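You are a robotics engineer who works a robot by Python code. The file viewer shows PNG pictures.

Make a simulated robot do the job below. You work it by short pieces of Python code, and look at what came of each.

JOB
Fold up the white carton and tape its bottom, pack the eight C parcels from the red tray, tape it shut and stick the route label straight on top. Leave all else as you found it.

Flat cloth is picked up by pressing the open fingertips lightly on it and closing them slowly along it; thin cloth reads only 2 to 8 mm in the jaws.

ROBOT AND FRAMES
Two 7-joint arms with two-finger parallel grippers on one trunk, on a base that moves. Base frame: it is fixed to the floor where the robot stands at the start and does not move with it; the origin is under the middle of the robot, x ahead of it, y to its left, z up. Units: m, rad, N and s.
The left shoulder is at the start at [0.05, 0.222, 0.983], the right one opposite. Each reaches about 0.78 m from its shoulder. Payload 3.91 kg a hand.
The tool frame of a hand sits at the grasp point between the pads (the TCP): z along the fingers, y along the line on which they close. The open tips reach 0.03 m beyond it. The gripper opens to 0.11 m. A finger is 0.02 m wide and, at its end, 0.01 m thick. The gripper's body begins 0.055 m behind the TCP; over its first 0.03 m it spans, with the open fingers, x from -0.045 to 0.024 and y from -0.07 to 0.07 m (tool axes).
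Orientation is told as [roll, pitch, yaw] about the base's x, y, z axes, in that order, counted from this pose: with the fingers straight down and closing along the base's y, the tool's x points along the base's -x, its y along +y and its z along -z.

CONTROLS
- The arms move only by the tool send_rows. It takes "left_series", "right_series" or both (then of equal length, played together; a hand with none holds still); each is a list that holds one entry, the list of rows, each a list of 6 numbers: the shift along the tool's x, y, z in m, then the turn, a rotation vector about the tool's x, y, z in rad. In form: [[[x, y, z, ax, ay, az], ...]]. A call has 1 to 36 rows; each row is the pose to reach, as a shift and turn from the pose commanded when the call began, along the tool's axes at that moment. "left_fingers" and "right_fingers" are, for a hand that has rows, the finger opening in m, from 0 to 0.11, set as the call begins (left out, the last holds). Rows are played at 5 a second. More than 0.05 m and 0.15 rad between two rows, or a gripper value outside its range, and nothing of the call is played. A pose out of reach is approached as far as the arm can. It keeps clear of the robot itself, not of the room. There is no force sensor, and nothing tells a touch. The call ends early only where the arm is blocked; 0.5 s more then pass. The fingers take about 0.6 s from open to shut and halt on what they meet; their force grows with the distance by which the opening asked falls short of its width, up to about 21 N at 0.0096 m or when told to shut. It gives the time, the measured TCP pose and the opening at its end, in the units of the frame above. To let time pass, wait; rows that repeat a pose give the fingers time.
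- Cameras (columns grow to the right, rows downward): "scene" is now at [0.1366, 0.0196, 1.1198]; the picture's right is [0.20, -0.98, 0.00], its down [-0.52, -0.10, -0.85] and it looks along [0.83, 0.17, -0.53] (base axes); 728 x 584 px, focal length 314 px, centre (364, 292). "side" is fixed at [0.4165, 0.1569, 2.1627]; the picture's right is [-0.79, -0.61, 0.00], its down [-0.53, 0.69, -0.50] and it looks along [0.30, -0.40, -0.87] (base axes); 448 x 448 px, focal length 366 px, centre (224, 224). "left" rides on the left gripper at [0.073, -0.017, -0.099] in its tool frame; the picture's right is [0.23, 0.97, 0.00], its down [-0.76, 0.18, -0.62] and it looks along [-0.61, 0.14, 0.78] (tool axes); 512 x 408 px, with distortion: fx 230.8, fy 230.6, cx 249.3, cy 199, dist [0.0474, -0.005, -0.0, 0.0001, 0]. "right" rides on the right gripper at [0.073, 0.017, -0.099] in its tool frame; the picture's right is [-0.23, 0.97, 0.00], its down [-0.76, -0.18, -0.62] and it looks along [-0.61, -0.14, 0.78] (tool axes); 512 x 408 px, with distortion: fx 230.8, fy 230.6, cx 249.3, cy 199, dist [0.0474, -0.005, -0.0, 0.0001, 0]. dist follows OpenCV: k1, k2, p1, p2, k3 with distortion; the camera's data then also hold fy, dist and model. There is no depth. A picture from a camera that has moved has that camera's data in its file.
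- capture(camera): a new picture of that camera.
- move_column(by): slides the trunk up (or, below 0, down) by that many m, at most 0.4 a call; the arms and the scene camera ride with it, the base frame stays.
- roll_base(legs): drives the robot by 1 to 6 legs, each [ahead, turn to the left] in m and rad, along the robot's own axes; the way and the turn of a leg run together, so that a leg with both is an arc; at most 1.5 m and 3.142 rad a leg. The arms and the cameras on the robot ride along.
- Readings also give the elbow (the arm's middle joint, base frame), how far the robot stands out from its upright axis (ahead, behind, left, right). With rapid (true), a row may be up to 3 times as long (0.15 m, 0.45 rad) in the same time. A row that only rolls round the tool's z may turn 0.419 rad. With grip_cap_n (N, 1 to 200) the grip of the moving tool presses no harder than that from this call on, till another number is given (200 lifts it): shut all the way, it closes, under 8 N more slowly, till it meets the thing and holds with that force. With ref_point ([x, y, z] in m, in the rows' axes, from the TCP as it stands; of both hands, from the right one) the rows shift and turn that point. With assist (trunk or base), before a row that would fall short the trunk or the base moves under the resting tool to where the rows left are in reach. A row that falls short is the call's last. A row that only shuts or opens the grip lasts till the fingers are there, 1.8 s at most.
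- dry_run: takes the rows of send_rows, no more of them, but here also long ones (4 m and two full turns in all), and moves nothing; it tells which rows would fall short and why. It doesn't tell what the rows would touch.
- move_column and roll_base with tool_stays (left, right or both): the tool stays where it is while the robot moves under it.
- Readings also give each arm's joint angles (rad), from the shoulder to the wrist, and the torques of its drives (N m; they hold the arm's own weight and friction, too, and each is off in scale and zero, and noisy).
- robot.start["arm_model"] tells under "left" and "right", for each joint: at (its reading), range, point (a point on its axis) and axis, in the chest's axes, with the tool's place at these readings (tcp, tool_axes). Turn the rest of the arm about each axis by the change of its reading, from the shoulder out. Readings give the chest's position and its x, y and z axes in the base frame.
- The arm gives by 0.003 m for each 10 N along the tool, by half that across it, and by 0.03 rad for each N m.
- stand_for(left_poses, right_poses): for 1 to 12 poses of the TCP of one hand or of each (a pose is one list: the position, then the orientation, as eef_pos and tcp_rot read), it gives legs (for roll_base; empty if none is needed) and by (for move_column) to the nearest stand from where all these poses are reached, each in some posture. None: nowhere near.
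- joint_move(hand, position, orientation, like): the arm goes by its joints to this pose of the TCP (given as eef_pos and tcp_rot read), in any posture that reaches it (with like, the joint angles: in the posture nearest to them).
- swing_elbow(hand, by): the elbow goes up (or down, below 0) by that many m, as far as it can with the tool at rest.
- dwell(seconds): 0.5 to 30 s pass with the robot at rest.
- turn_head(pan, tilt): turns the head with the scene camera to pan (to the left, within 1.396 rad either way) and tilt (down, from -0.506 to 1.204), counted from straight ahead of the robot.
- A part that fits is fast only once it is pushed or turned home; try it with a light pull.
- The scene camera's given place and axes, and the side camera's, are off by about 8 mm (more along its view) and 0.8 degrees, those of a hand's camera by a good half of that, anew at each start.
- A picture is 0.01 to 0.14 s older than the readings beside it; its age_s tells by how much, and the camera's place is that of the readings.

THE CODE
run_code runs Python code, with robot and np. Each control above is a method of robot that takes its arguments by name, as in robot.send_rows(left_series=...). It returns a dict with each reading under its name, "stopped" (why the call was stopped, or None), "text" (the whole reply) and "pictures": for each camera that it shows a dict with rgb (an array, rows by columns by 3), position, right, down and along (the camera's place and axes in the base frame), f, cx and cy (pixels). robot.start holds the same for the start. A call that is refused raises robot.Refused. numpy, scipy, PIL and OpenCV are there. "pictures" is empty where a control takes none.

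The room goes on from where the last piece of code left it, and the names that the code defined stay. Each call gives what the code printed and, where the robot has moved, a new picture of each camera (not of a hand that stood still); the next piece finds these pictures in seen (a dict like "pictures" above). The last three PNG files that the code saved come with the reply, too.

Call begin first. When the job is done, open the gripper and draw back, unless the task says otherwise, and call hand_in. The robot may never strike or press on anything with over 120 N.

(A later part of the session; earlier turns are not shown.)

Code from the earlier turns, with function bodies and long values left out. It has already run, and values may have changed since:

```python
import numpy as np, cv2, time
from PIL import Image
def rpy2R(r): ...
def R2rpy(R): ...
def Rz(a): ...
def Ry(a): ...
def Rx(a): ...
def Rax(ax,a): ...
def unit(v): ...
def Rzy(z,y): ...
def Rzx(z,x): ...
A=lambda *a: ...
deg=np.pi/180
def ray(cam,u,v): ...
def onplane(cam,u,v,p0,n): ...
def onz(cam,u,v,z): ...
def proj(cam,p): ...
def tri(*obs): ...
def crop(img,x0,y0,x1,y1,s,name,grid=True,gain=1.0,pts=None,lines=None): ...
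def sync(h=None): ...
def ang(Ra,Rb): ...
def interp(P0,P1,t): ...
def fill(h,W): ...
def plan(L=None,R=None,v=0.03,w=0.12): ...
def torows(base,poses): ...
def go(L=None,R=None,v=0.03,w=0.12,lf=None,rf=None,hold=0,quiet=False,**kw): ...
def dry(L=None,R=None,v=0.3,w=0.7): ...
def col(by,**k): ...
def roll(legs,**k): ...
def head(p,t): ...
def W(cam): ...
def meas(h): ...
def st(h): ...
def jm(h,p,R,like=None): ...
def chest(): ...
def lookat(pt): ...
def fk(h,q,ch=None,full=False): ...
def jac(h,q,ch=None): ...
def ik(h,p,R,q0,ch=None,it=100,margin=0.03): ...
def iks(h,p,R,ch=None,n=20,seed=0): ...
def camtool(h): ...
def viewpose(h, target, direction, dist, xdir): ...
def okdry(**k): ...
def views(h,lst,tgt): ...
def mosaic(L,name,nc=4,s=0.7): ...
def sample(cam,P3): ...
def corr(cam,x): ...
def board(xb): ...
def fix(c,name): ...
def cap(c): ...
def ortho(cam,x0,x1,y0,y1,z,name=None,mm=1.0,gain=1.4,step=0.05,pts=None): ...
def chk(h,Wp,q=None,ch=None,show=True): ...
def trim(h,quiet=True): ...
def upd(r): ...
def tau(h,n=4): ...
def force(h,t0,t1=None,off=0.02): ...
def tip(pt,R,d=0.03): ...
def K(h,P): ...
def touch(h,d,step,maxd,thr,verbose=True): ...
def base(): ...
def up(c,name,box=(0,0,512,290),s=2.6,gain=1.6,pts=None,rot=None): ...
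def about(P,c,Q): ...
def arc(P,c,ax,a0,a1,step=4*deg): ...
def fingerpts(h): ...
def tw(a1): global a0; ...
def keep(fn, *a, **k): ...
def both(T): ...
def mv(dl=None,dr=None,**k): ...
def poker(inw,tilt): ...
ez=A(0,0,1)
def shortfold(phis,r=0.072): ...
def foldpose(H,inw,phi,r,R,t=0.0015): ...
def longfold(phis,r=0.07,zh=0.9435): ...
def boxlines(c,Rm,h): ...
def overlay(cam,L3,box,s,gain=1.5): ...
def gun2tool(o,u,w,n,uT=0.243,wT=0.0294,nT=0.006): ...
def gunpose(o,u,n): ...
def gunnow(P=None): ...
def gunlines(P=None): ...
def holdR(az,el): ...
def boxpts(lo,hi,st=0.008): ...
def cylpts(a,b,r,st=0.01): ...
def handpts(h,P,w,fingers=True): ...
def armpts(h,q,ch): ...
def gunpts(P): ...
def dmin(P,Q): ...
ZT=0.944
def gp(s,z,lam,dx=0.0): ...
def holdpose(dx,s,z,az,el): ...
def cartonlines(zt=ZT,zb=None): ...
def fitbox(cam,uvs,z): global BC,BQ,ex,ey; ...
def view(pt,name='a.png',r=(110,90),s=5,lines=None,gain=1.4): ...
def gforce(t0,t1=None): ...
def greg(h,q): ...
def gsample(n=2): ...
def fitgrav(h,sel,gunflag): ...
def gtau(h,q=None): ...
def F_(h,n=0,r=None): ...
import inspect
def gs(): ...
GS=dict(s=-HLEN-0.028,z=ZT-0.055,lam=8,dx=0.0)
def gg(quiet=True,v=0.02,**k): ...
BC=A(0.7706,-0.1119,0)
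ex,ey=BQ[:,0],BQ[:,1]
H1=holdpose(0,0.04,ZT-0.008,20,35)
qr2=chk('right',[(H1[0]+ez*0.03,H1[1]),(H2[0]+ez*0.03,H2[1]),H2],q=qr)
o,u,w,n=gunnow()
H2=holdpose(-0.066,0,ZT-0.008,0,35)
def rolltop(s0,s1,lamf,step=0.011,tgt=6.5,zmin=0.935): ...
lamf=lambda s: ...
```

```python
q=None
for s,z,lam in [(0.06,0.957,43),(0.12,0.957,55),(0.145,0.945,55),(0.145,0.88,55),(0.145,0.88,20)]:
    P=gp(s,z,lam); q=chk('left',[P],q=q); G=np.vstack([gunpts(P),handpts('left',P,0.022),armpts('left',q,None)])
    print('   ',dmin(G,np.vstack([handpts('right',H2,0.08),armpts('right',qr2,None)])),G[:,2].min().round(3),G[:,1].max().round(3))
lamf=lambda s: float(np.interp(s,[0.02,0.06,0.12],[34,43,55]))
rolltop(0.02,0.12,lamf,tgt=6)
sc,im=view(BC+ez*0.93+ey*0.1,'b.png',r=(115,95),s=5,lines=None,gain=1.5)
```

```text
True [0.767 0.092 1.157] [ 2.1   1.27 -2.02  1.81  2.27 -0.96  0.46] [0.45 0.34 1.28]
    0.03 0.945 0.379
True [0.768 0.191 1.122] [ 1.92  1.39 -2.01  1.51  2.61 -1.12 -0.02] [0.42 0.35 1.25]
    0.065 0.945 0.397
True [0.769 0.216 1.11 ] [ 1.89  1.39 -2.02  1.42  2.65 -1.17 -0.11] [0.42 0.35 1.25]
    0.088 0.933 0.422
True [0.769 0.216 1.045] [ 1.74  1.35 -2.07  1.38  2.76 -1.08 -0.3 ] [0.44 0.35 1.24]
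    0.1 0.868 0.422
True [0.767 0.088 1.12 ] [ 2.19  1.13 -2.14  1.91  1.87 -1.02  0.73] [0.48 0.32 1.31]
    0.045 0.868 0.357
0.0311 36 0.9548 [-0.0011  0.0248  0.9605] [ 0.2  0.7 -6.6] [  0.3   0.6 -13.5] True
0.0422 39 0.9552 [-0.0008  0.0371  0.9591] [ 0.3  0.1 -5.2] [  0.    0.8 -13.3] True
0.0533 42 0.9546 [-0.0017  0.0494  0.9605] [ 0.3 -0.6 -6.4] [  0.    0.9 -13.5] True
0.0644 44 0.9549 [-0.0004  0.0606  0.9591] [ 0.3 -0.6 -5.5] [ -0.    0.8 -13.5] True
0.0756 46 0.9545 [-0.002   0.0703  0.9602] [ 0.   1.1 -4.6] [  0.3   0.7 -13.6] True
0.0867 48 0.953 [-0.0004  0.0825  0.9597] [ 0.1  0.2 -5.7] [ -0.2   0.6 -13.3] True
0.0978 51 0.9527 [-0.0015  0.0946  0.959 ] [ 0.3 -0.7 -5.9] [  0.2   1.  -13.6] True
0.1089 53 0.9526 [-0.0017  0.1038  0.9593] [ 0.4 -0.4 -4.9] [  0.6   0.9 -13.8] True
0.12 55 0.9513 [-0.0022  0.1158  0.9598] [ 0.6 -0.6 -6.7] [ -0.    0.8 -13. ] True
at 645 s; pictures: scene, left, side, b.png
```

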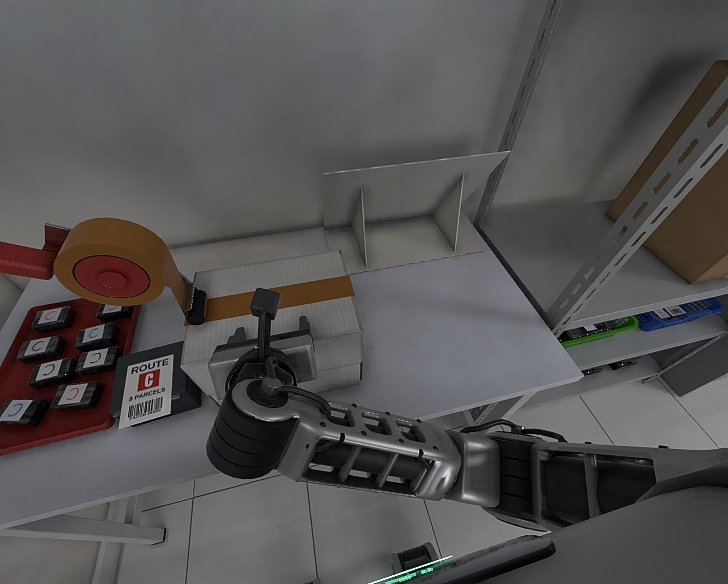

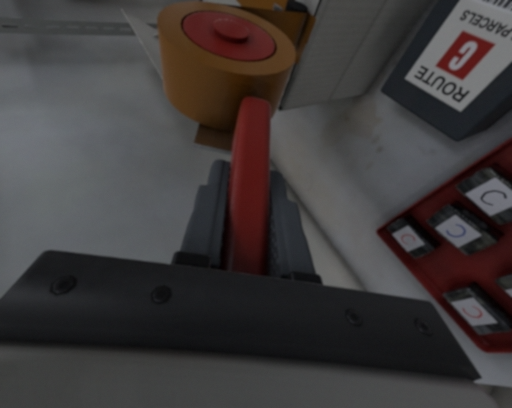

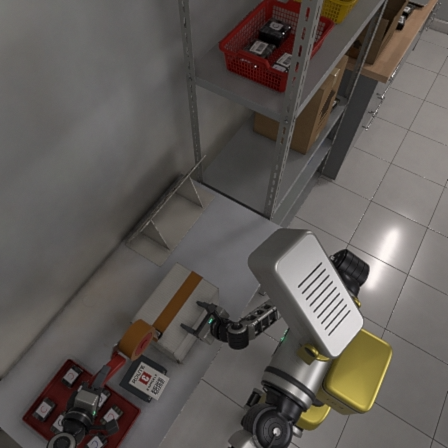

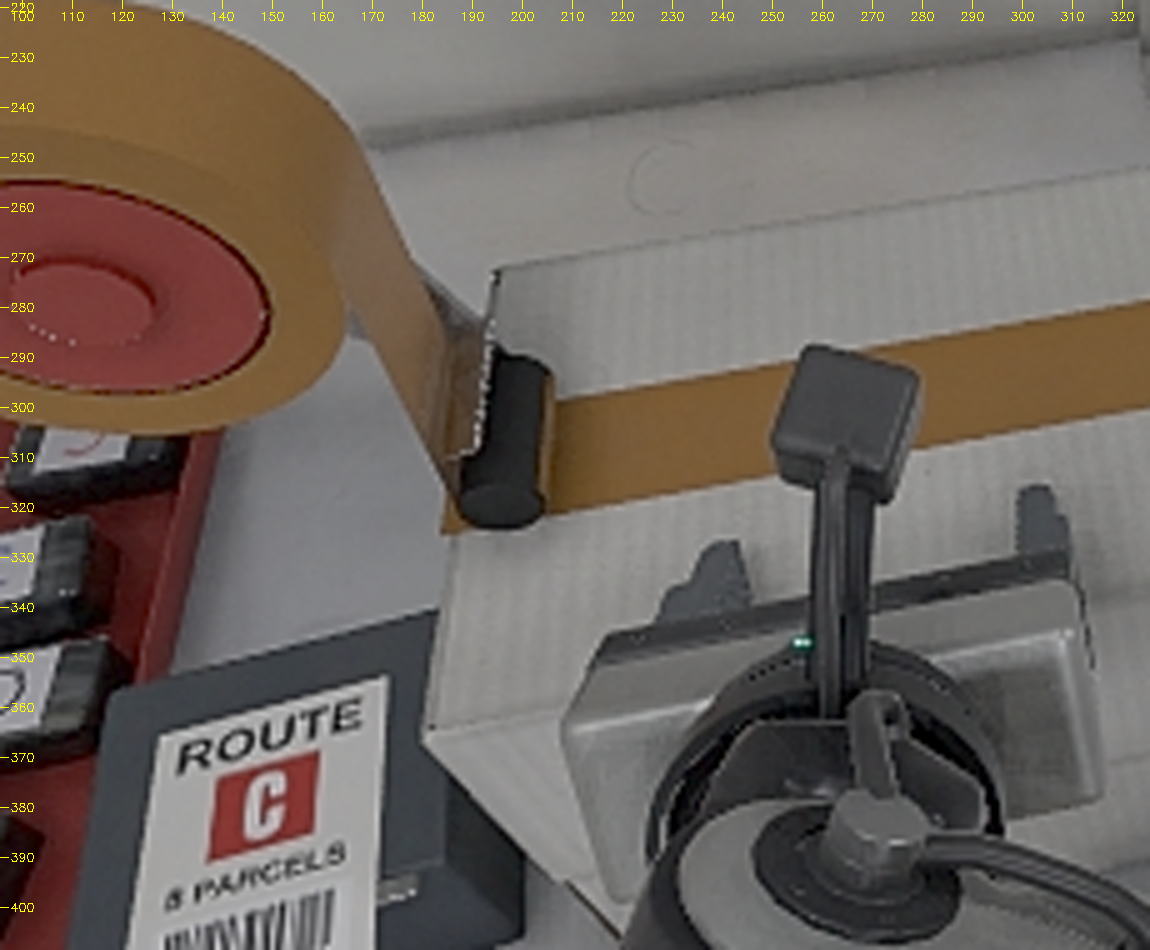

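```python
def comp(lam,Fy,Fz):
    u=A(np.sin(lam*deg),np.cos(lam*deg)); w=A(-np.cos(lam*deg),np.sin(lam*deg)); F=A(Fy,Fz)
    return 0.0004*(F@u)*u+0.0018*(F@w)*w
def follow(pts,off=0.0,lim=12):
    # pts: (s,z,normal angle from +z towards +y, force, lean)
    for s,z,ph,f,lam in pts:
        nn=A(np.sin(ph*deg),np.cos(ph*deg)); d=comp(lam,*(-f*nn))+nn*off
        ok=gg(s=s+d[0],z=z+d[1],lam=lam,v=0.01); F=F_('left',1); fn=-(F[1:]@nn)
        print(round(s,4),round(z,4),ph,'off',round(off,4),gs(),F,round(fn,1),F_('right'),ok)
        c=comp(lam,*nn)@nn; off+=float(np.clip(0.6*c*(fn-f),-0.001,0.002))
        if not ok or np.linalg.norm(F)>lim: print('stop'); break
    return off
RE=0.0145; cs,cz=0.1305,0.9450
pts=[(0.126,cz+RE,0,5,55)]+[(cs+RE*np.sin(p*deg),cz+RE*np.cos(p*deg),p,float(np.interp(p,[0,90],[4.5,3])),55) for p in (0,15,30,45,60,75,90)]
OFF=follow(pts)
sc,im=view(BC+ez*0.93+ey*0.13,'b.png',r=(70,60),s=8,lines=None,gain=1.5)
```

```text
0.126 0.9595 0 off 0.0 [-0.0008  0.1253  0.9588] [ 0.  1. -5.] 5.0 [  0.2   0.7 -13.2] True
0.1305 0.9595 0 off 0.0 [-0.0015  0.1302  0.9595] [ 0.2  0.6 -4.7] 4.7 [  0.2   0.8 -13.1] True
0.1343 0.959 15 off 0.0002 [-0.0002  0.1334  0.9592] [ 0.3 -0.9 -5. ] 5.1 [  0.1   1.  -13.1] True
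0.1378 0.9576 30 off 0.0006 [-0.0002  0.1409  0.9539] [ 0.1 -2.9 -2.7] 3.8 [  0.1   1.  -13.2] True
0.1408 0.9553 45 off 0.0006 [-0.0003  0.1425  0.954 ] [-0.  -1.5 -1.5] 2.1 [  0.1   1.  -13.2] True
0.1431 0.9522 60 off 0.0001 [-0.0001  0.1419  0.9538] [ 0.2 -1.5 -2.5] 2.5 [  0.2   0.9 -13.3] True
0.1445 0.9488 75 off -0.0001 [0.0004 0.1432 0.953 ] [ 0.2 -2.5 -4. ] 3.5 [ -0.1   0.9 -13.1] True
0.145 0.945 90 off -0.0 [-0.0009  0.1426  0.953 ] [ 0.6 -5.  -7.6] 5.0 [ -0.2   0.7 -13.1] True
at 653 s; pictures: scene, left, side, b.png
```

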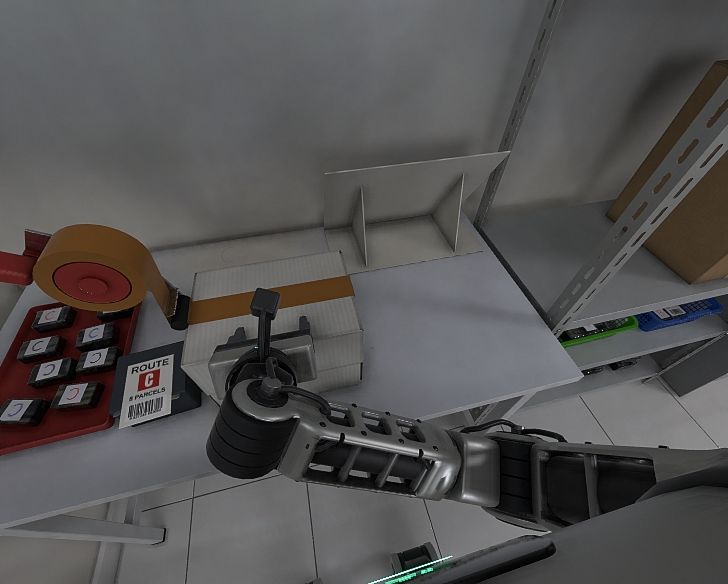

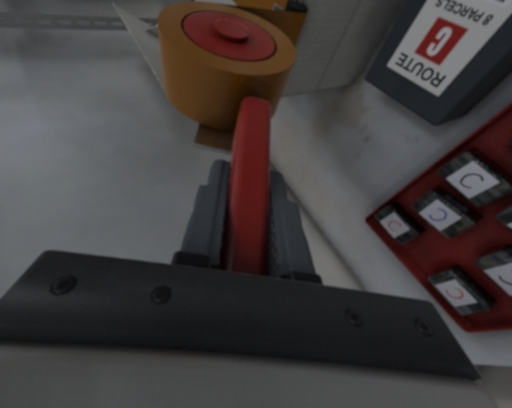

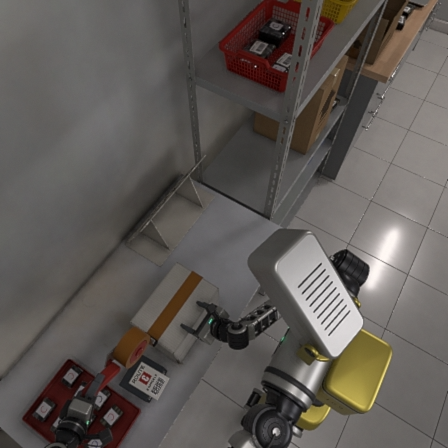

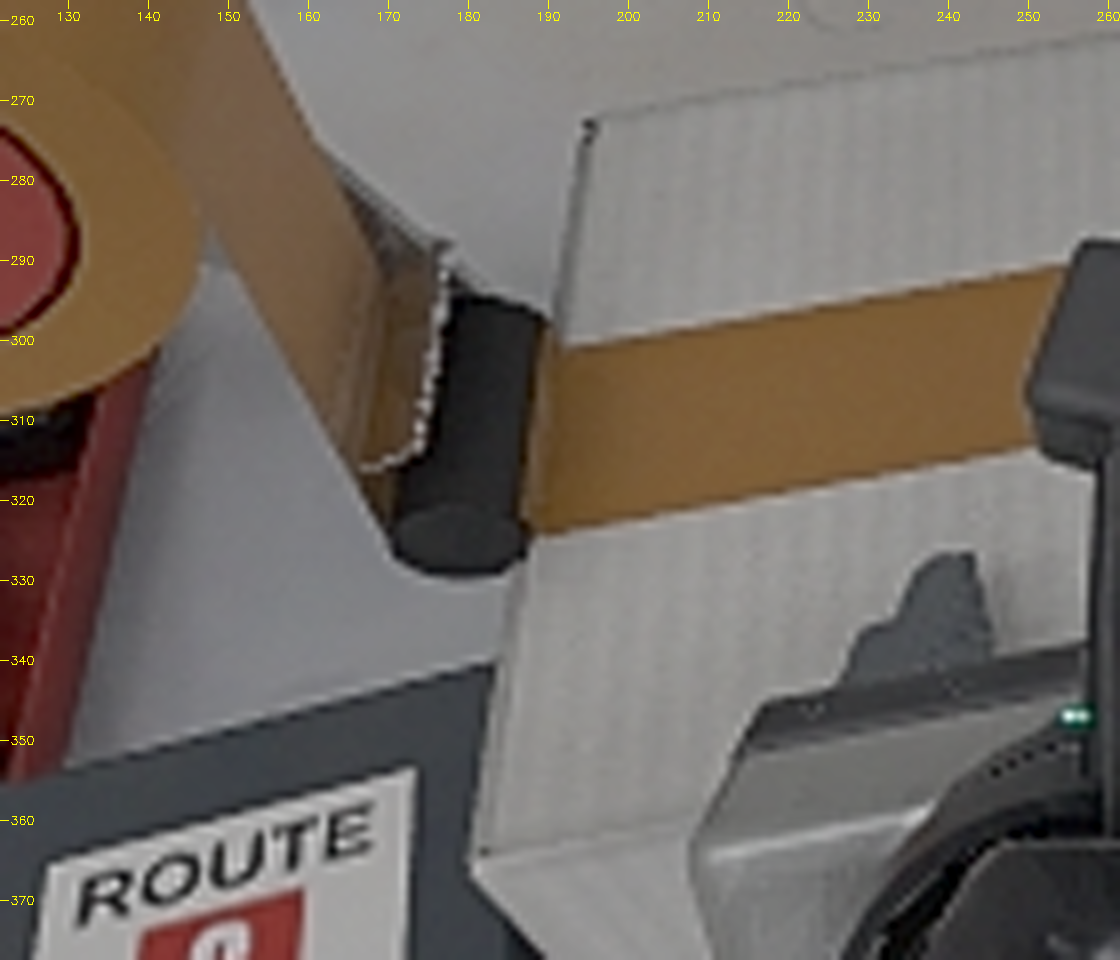

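```python
cs,cz=0.1346,0.9408
pts=[(cs+RE*np.sin(p*deg),cz+RE*np.cos(p*deg),p,2.5,55) for p in (45,60,75,90)]
OFF=follow(pts,off=0.0005)
pts=[(cs+RE,z,90,3.2,55) for z in (0.935,0.928,0.921)]
OFF=follow(pts,off=OFF)
sc,im=view(BC+ez*0.93+ey*0.13,'b.png',r=(70,60),s=8,lines=None,gain=1.5)
l=cap('left'); up(l,'a.png',box=(220,0,380,130),s=7,gain=1.8)
```

```text
0.1449 0.9511 45 off 0.0005 [-0.0006  0.1481  0.9489] [ 0.2 -1.6 -0.5] 1.5 [  0.5   1.1 -13.4] True
0.1472 0.948 60 off 0.0002 [-0.0022  0.1471  0.9488] [ 0.1 -1.1 -0.6] 1.3 [ -0.    0.8 -13.2] True
0.1486 0.9446 75 off -0.0001 [-0.0006  0.1493  0.9445] [ 0.2 -1.9 -0.4] 1.9 [ -0.1   0.9 -13.2] True
0.1491 0.9408 90 off -0.0003 [-0.0002  0.1504  0.9413] [-0.3 -2.1  0.3] 2.1 [  0.3   1.  -13.5] True
0.1491 0.935 90 off -0.0005 [-0.0008  0.1494  0.9367] [-0.1 -3.  -0.3] 3.0 [  0.1   0.8 -13.3] True
0.1491 0.928 90 off -0.0006 [0.0008 0.149  0.9274] [ 0.1 -3.3 -0.3] 3.3 [  0.    0.9 -13.3] True
0.1491 0.921 90 off -0.0005 [0.0007 0.1496 0.9231] [-0.1 -3.3 -0.4] 3.3 [  0.1   1.  -13.4] True
at 661 s; pictures: scene, left, side, b.png, a.png
```

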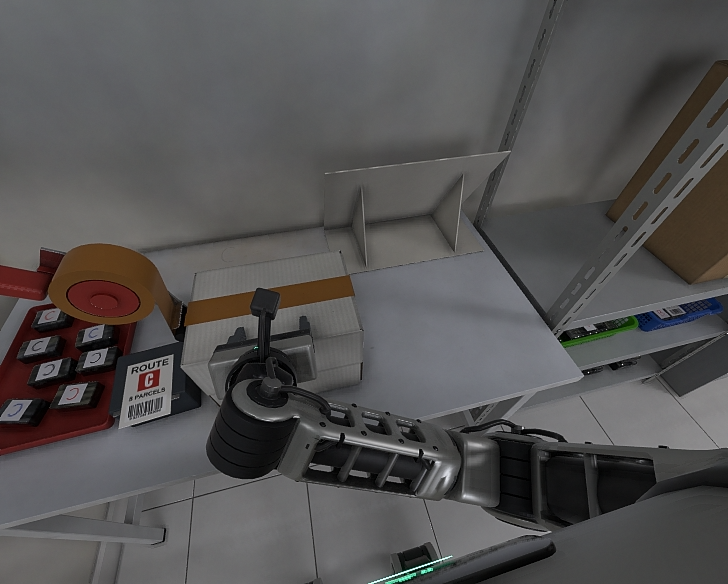

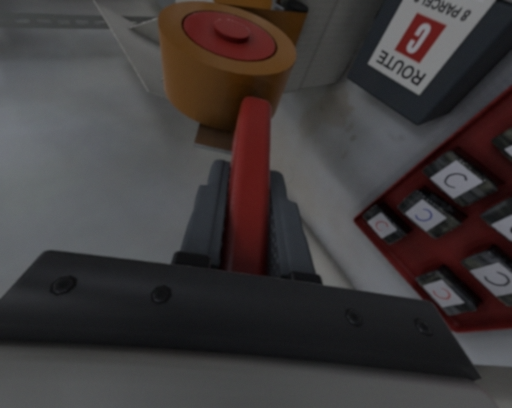

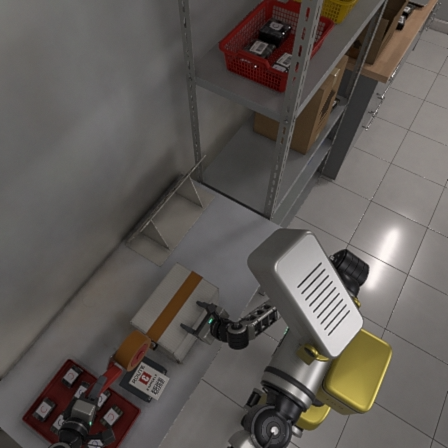

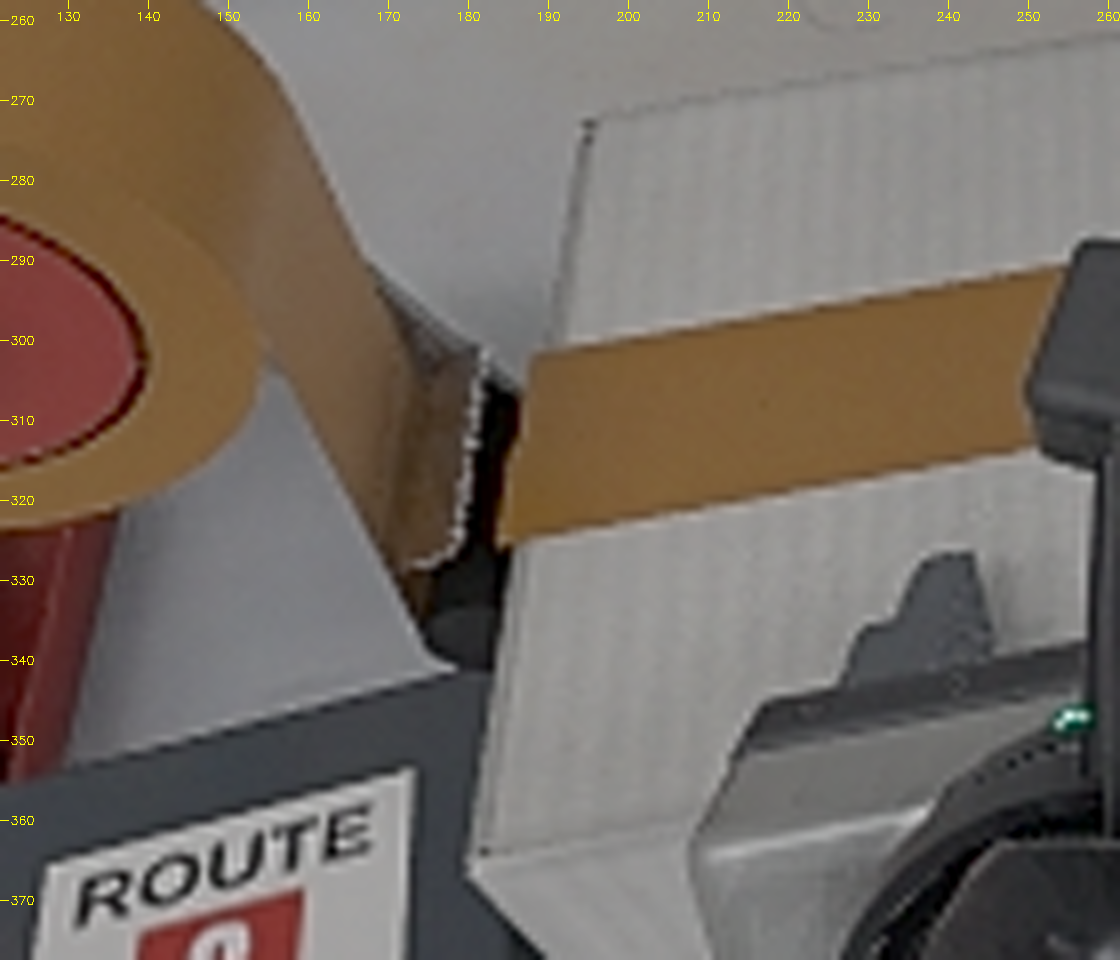

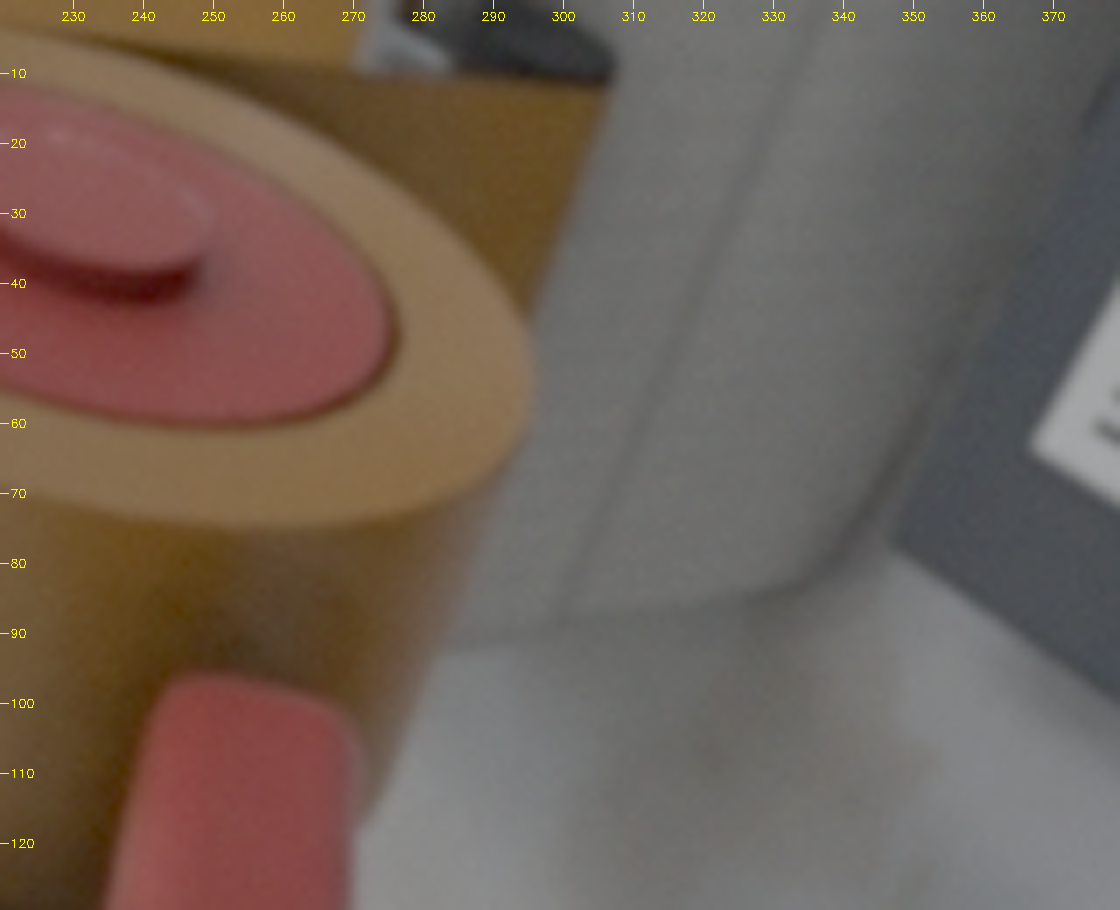

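```python
pts=[(cs+RE,z,90,3.3,55) for z in np.arange(0.914,0.878,-0.007)]
OFF=follow(pts,off=OFF)
sc,im=view(BC+ez*0.93+ey*0.13,'b.png',r=(70,60),s=8,lines=None,gain=1.5)
l=cap('left'); up(l,'a.png',box=(150,0,380,130),s=5,gain=1.8)
sd=cap('side'); uv=proj(sd,BC+ez*0.9+ey*0.13); crop(sd,int(uv[0]-40),int(uv[1]-40),int(uv[0]+40),int(uv[1]+40),11,'c.png',gain=1.5);
```

```text
0.1491 0.914 90 off -0.0005 [0.0008 0.1491 0.9158] [ 0.1 -2.9 -0.2] 2.9 [  0.3   0.9 -13.5] True
0.1491 0.907 90 off -0.0007 [-0.0003  0.1492  0.9083] [ 0.2 -4.1 -0.9] 4.1 [  0.4   1.  -13.5] True
0.1491 0.9 90 off -0.0003 [0.0002 0.149  0.9003] [-0.1 -3.  -0.3] 3.0 [  0.1   0.8 -13.2] True
0.1491 0.893 90 off -0.0004 [-0.0011  0.1507  0.8936] [ 0.  -3.4 -0.5] 3.4 [  0.3   1.  -13.6] True
0.1491 0.886 90 off -0.0004 [0.0013 0.1498 0.8867] [ 0.2 -3.8 -0.4] 3.8 [  0.    0.9 -13.4] True
0.1491 0.879 90 off -0.0001 [0.0009 0.1489 0.8802] [ 0.4 -3.3 -0.6] 3.3 [  0.3   1.2 -13.4] True
at 667 s; pictures: scene, left, side, b.png, a.png, c.png
```

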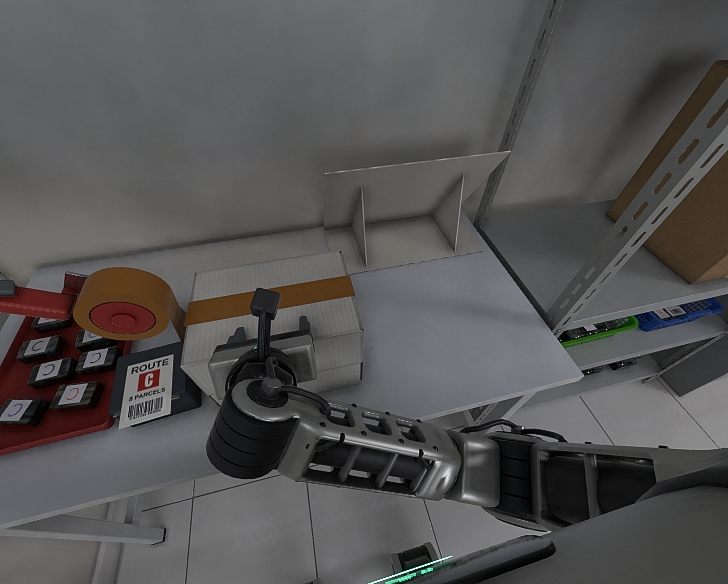

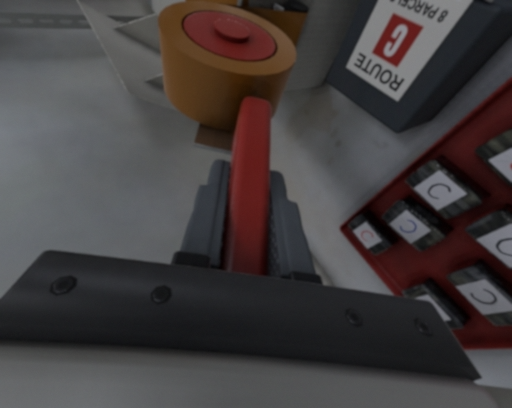

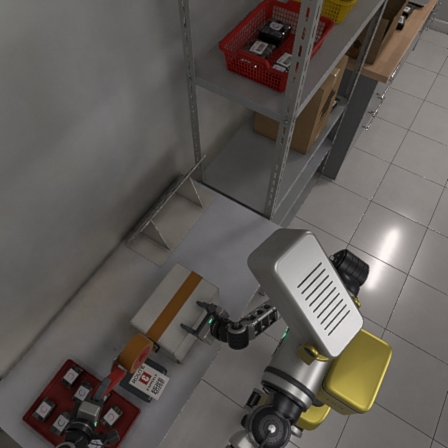

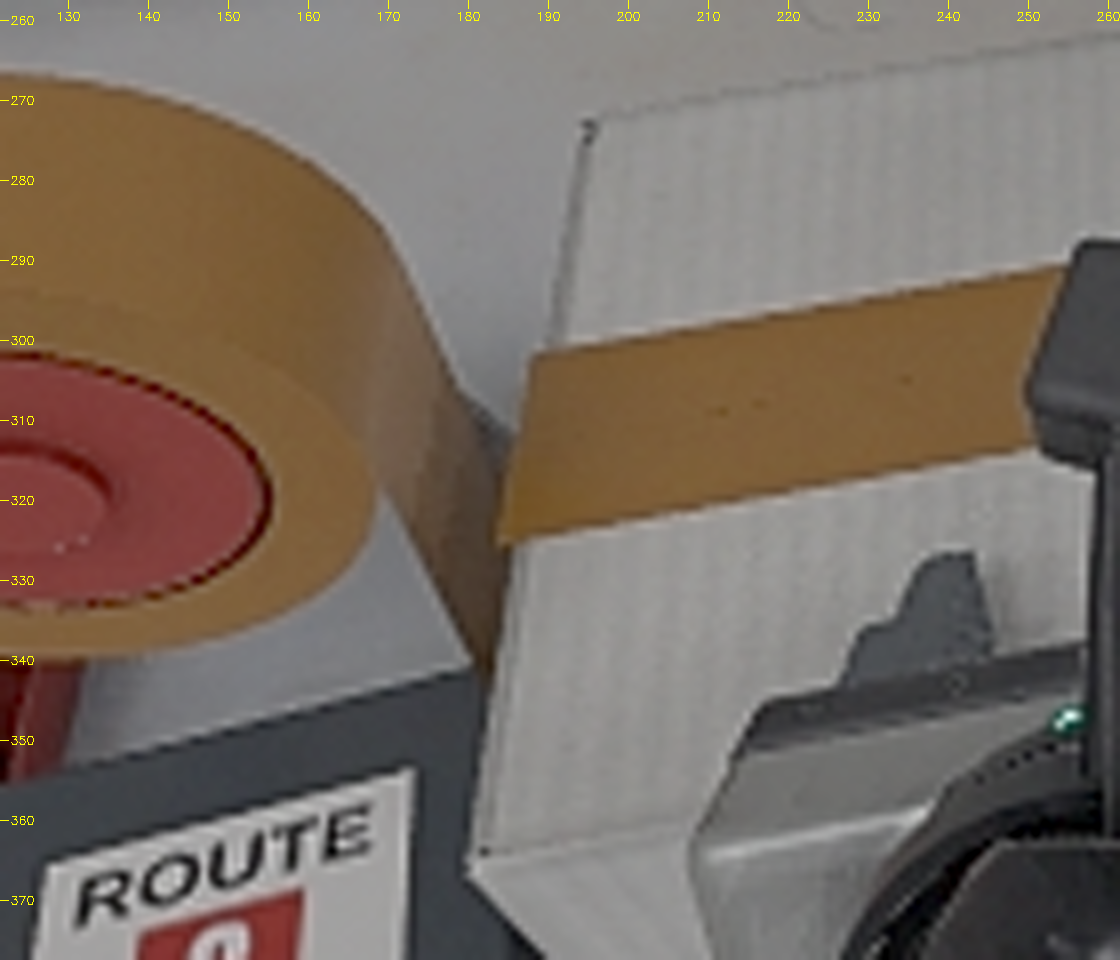

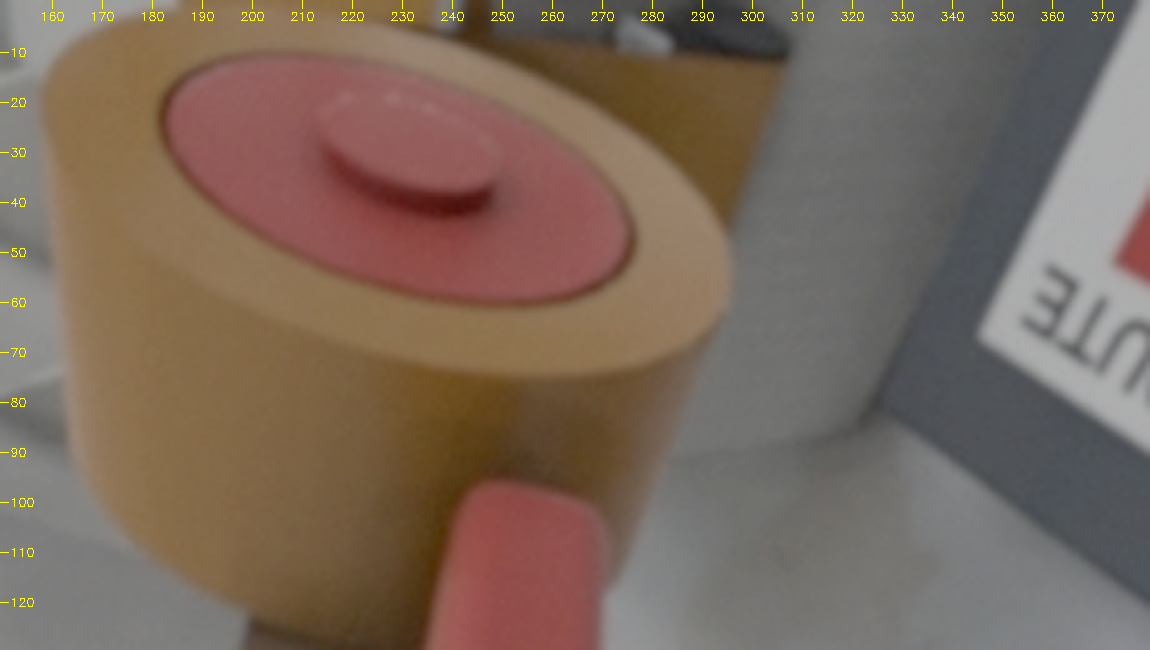

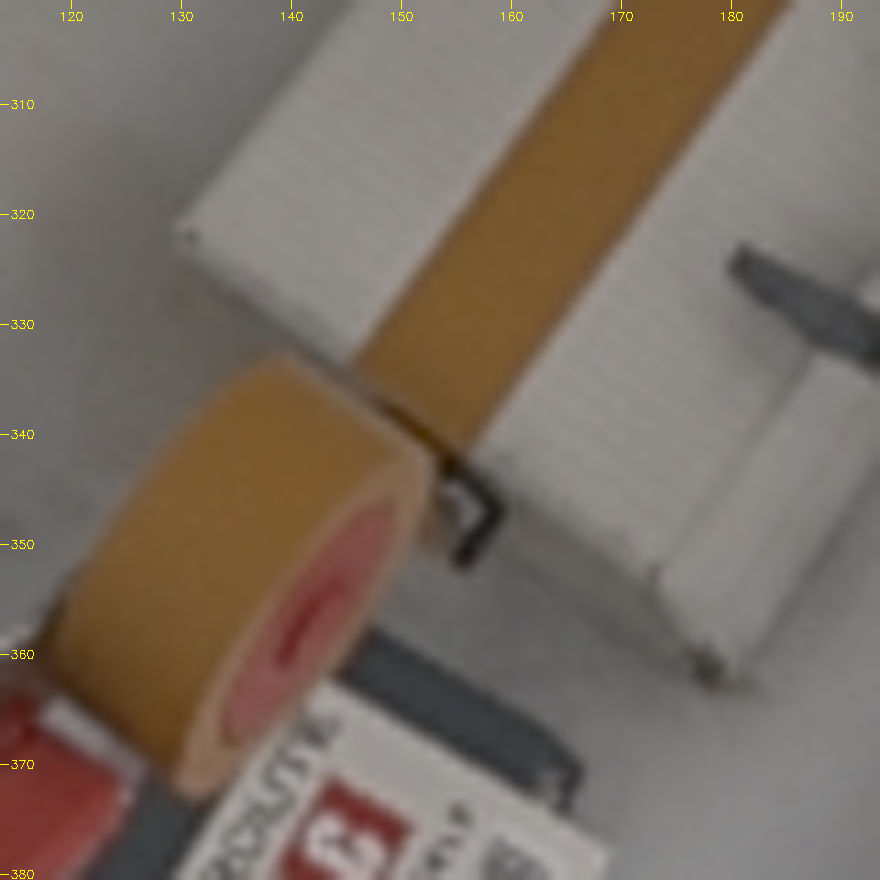

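```python
ims=[]
for lam in (50,45,40,36,32,28,24):
    bo=max(RE,0.0233*np.cos(lam*deg)-0.0125*np.sin(lam*deg))
    OFF=follow([(cs+bo,0.880,90,3.3,lam)],off=OFF)
    l=cap('left'); ims.append(up(l,None,box=(220,0,340,40),s=5,gain=2.2))
Image.fromarray(np.vstack(ims)).save('a.png')
sd=cap('side'); uv=proj(sd,BC+ez*0.9+ey*0.13); crop(sd,int(uv[0]-40),int(uv[1]-40),int(uv[0]+40),int(uv[1]+40),11,'c.png',gain=1.5);
```

```text
0.1491 0.88 90 off -0.0001 [-0.001   0.1494  0.8815] [ 0.1 -2.5 -0.2] 2.5 [  0.    1.  -13.4] True
0.1491 0.88 90 off -0.0006 [0.0006 0.1478 0.8801] [-0.  -2.9 -0.1] 2.9 [ -0.    0.8 -13.5] True
0.1491 0.88 90 off -0.0008 [0.001  0.149  0.8811] [-0.4 -5.  -1.5] 5.0 [  0.    0.9 -13.6] True
0.1491 0.88 90 off 0.0004 [0.0011 0.1509 0.8836] [ 0.3 -6.5 -3.7] 6.5 [ -0.1   0.9 -13.2] True
0.1491 0.88 90 off 0.0024 [0.0024 0.1526 0.8849] [-0.3 -6.1 -5.3] 6.1 [  0.1   1.2 -13.4] True
0.1493 0.88 90 off 0.0044 [0.0017 0.1567 0.8856] [-0.4 -6.3 -6. ] 6.3 [  0.    0.9 -13.3] True
0.1508 0.88 90 off 0.0064 [0.0019 0.1585 0.8871] [  0.1  -7.5 -10.6] 7.5 [  0.3   0.9 -13.1] True
stop
at 677 s; pictures: scene, left, side, a.png, c.png
```

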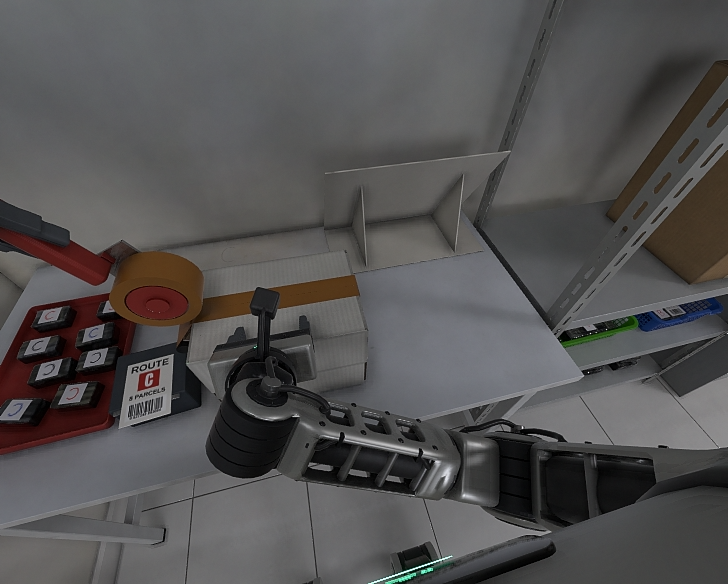

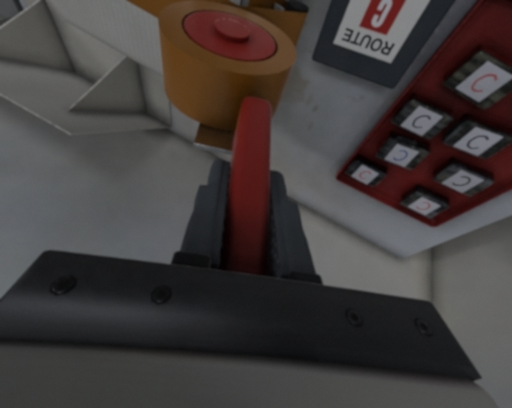

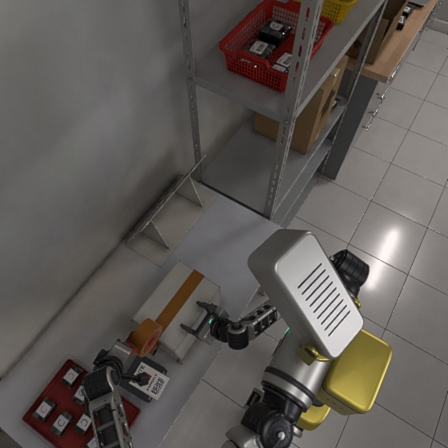

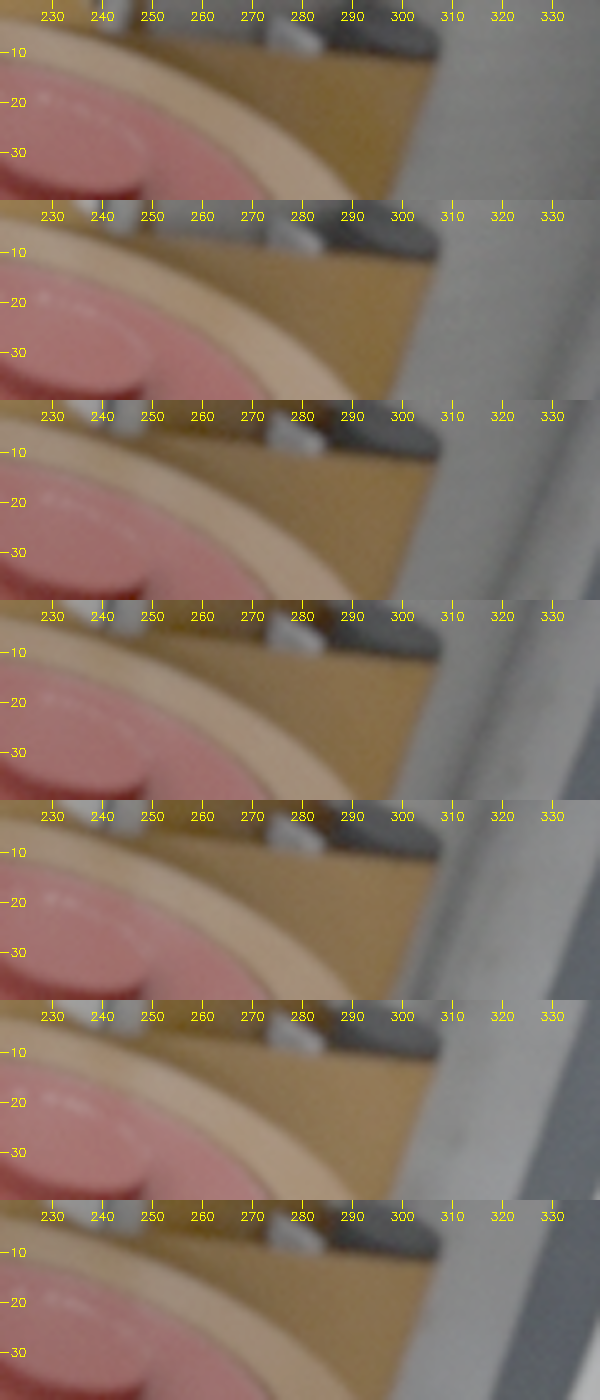

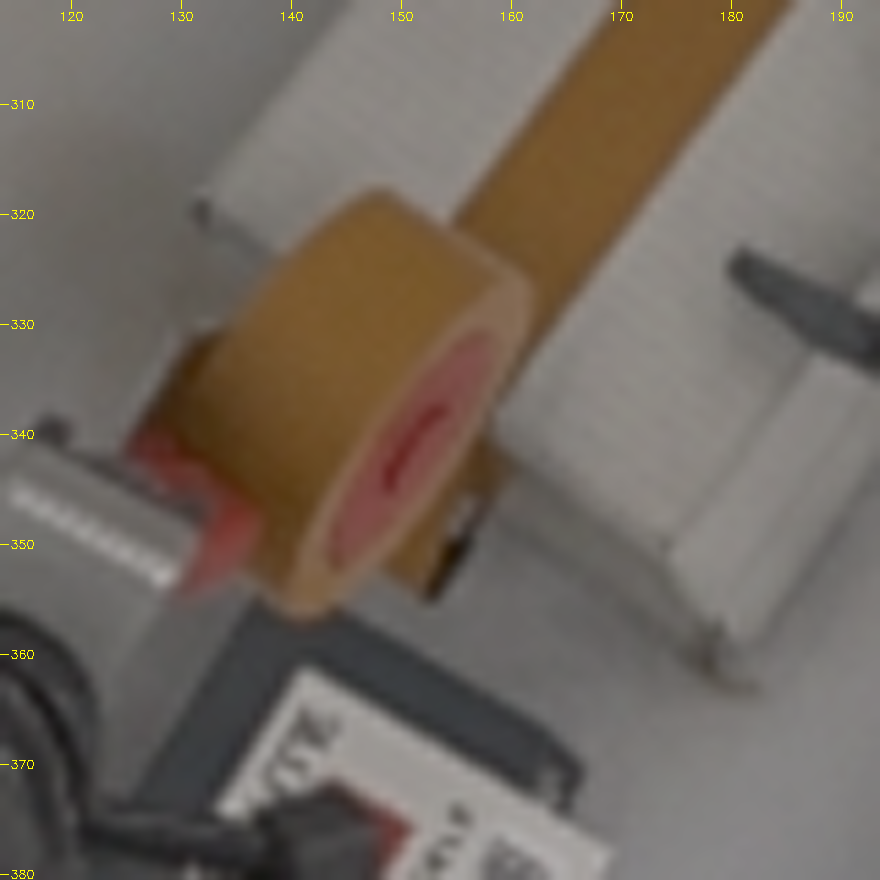

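```python
print(GS)
gg(s=0.166,z=0.888,lam=28,v=0.01); print(gs(),F_('left',2),F_('right'))
gg(s=0.172,z=0.888,lam=35,v=0.01); print(gs(),F_('left',2),F_('right'))
l=cap('left'); up(l,'a.png',box=(180,0,340,60),s=7,gain=2.0)
sd=cap('side'); uv=proj(sd,BC+ez*0.9+ey*0.13); crop(sd,int(uv[0]-40),int(uv[1]-40),int(uv[0]+40),int(uv[1]+40),11,'c.png',gain=1.5);
sc,im=view(BC+ez*0.91+ey*0.14,'b.png',r=(70,60),s=8,lines=None,gain=1.8)
```

```text
{'s': np.float64(0.15202645111711782), 'z': np.float64(0.8817166645468528), 'lam': 24, 'dx': 0.0}
[0.0001 0.1658 0.8903] [-0.  -0.1  0.2] [  0.4   1.  -13.5]
[-0.0004  0.1731  0.8882] [-0.1 -0.   0.3] [  0.2   0.9 -13.5]
at 681 s; pictures: scene, left, side, a.png, c.png, b.png
```

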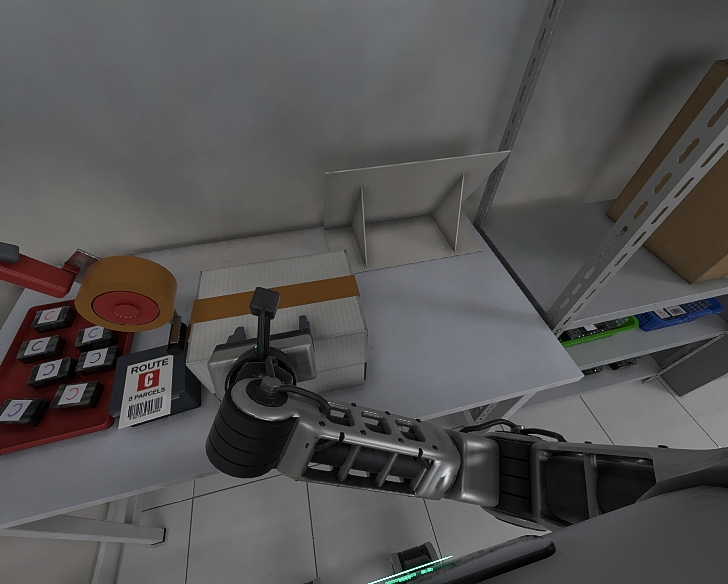

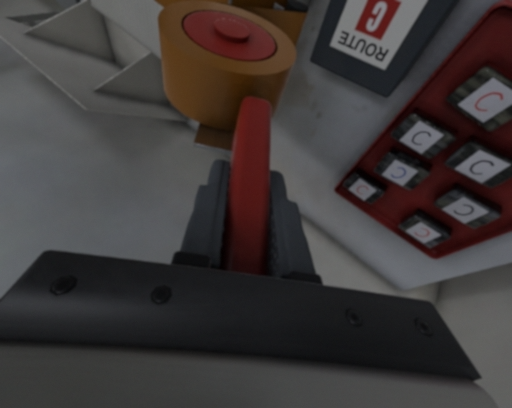

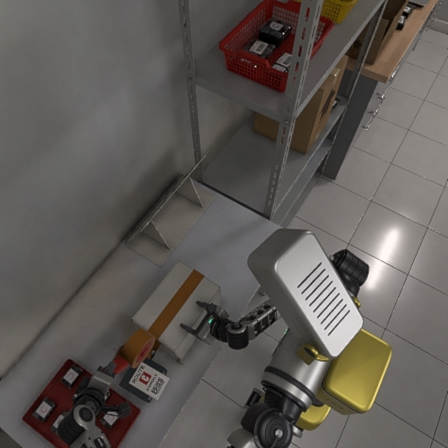

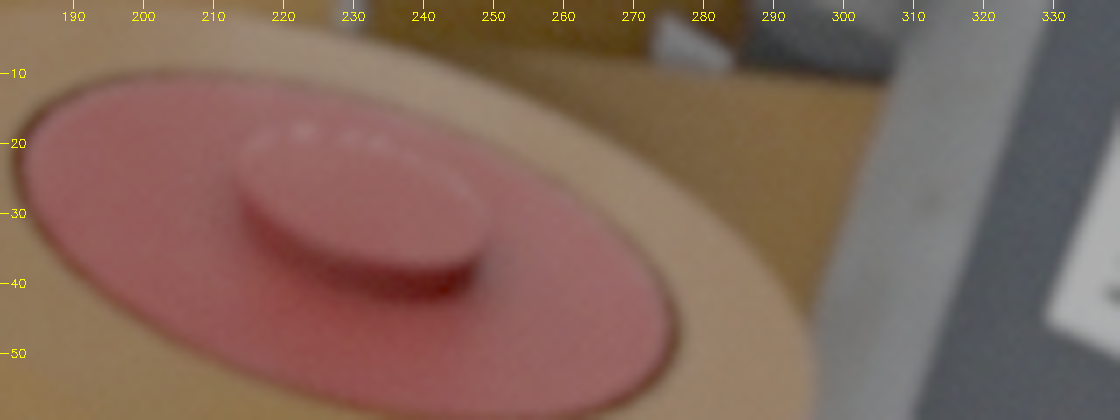

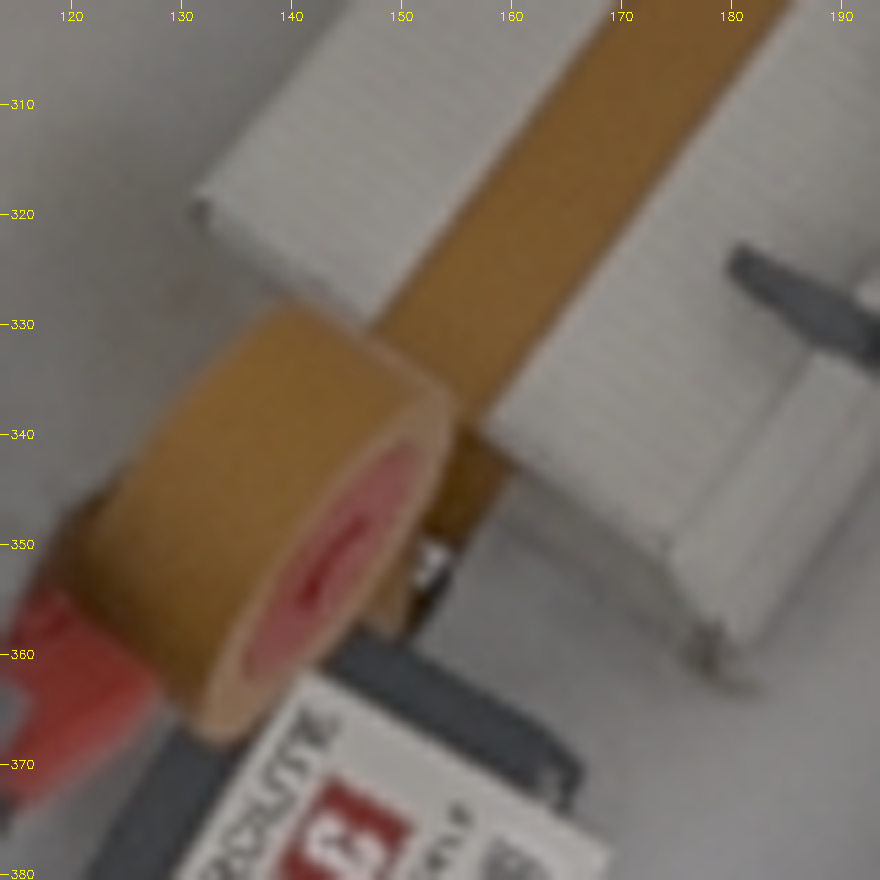

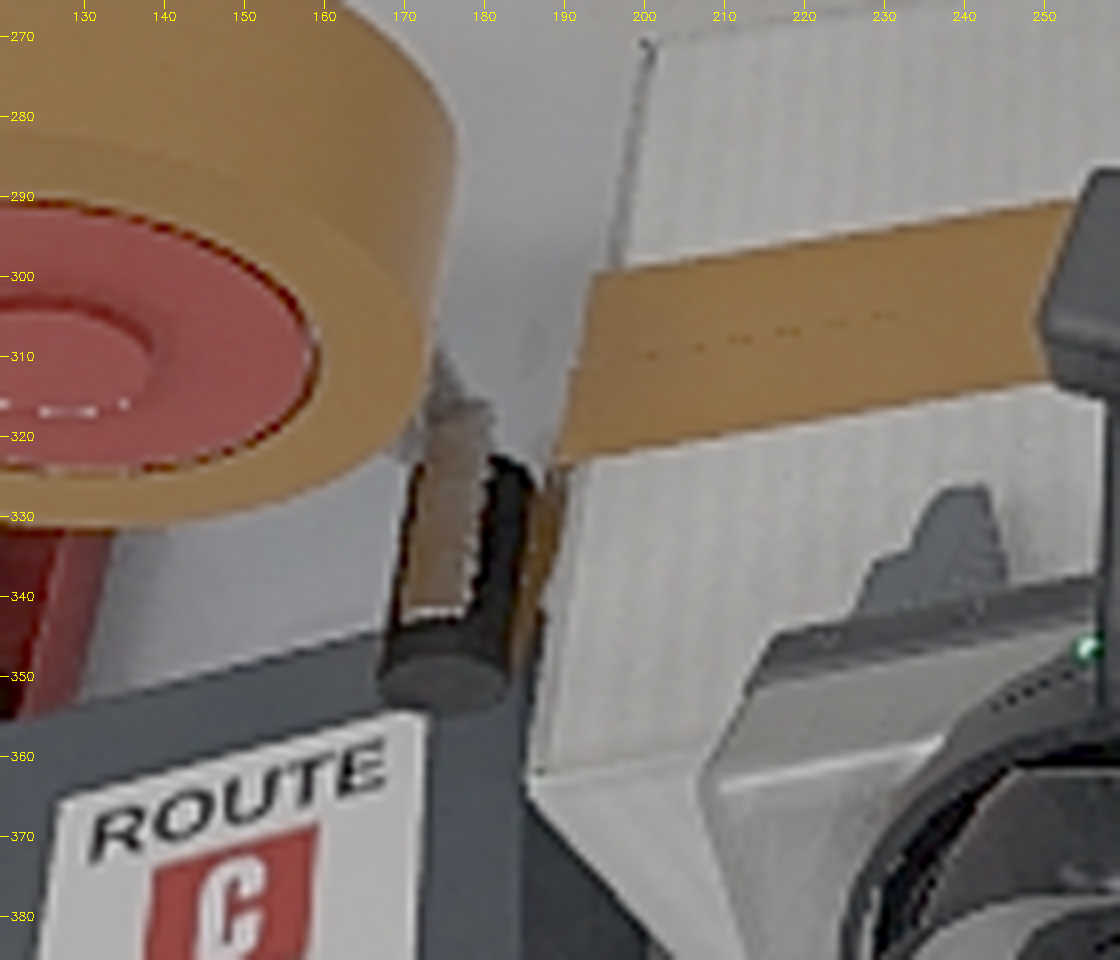

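```python
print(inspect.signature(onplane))
FL=onz(sc,200,270.5,0.943); NL=onz(sc,185.3,365,0.943); print(FL,NL,(FL-BC)@ey,(NL-BC)@ey,(FL-BC)@ex,(NL-BC)@ex)
sw=0.1245
for z in (0.946,0.93,0.91,0.89,0.87,0.838,0.751):
    p=BC+ex*(-0.024)+ey*sw+ez*z; print(z,proj(sd,p).round(1),proj(l,p).round(1),proj(sc,p).round(1))
print(proj(sd,BC+ex*-0.0925+ey*sw+ez*0.943),proj(sd,BC+ex*0.0925+ey*sw+ez*0.943))
o,u,w,n=gunnow(); print(proj(sd,o+n*0.025),proj(sc,o+n*0.025))
```

```text
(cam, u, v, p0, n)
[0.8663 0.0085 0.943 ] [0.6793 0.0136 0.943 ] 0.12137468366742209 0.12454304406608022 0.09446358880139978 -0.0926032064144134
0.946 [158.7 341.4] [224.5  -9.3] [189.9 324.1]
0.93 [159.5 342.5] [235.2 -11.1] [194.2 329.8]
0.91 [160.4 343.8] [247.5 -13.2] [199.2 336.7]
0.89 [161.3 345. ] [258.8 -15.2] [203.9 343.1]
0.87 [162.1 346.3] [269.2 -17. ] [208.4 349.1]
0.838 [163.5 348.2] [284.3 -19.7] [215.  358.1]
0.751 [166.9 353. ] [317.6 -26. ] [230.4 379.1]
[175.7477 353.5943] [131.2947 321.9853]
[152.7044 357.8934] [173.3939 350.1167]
at 681 s; pictures: none, as the robot has not moved
```

```python
def capavg(c,n=6):
    L=[cap(c) for _ in range(n)]; d=L[0]; d['rgb']=np.mean([x['rgb'].astype(float) for x in L],0).round().astype(np.uint8); return d
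l=capavg('left'); sd=capavg('side'); sc=capavg('scene')
crop(l,215,0,315,30,11,'a.png',gain=3.0)
crop(sd,143,330,173,362,30,'b.png',gain=2.2)
crop(sc,165,310,205,360,20,'c.png',gain=2.2);
```

```text
at 681 s; pictures: a.png, b.png, c.png
```

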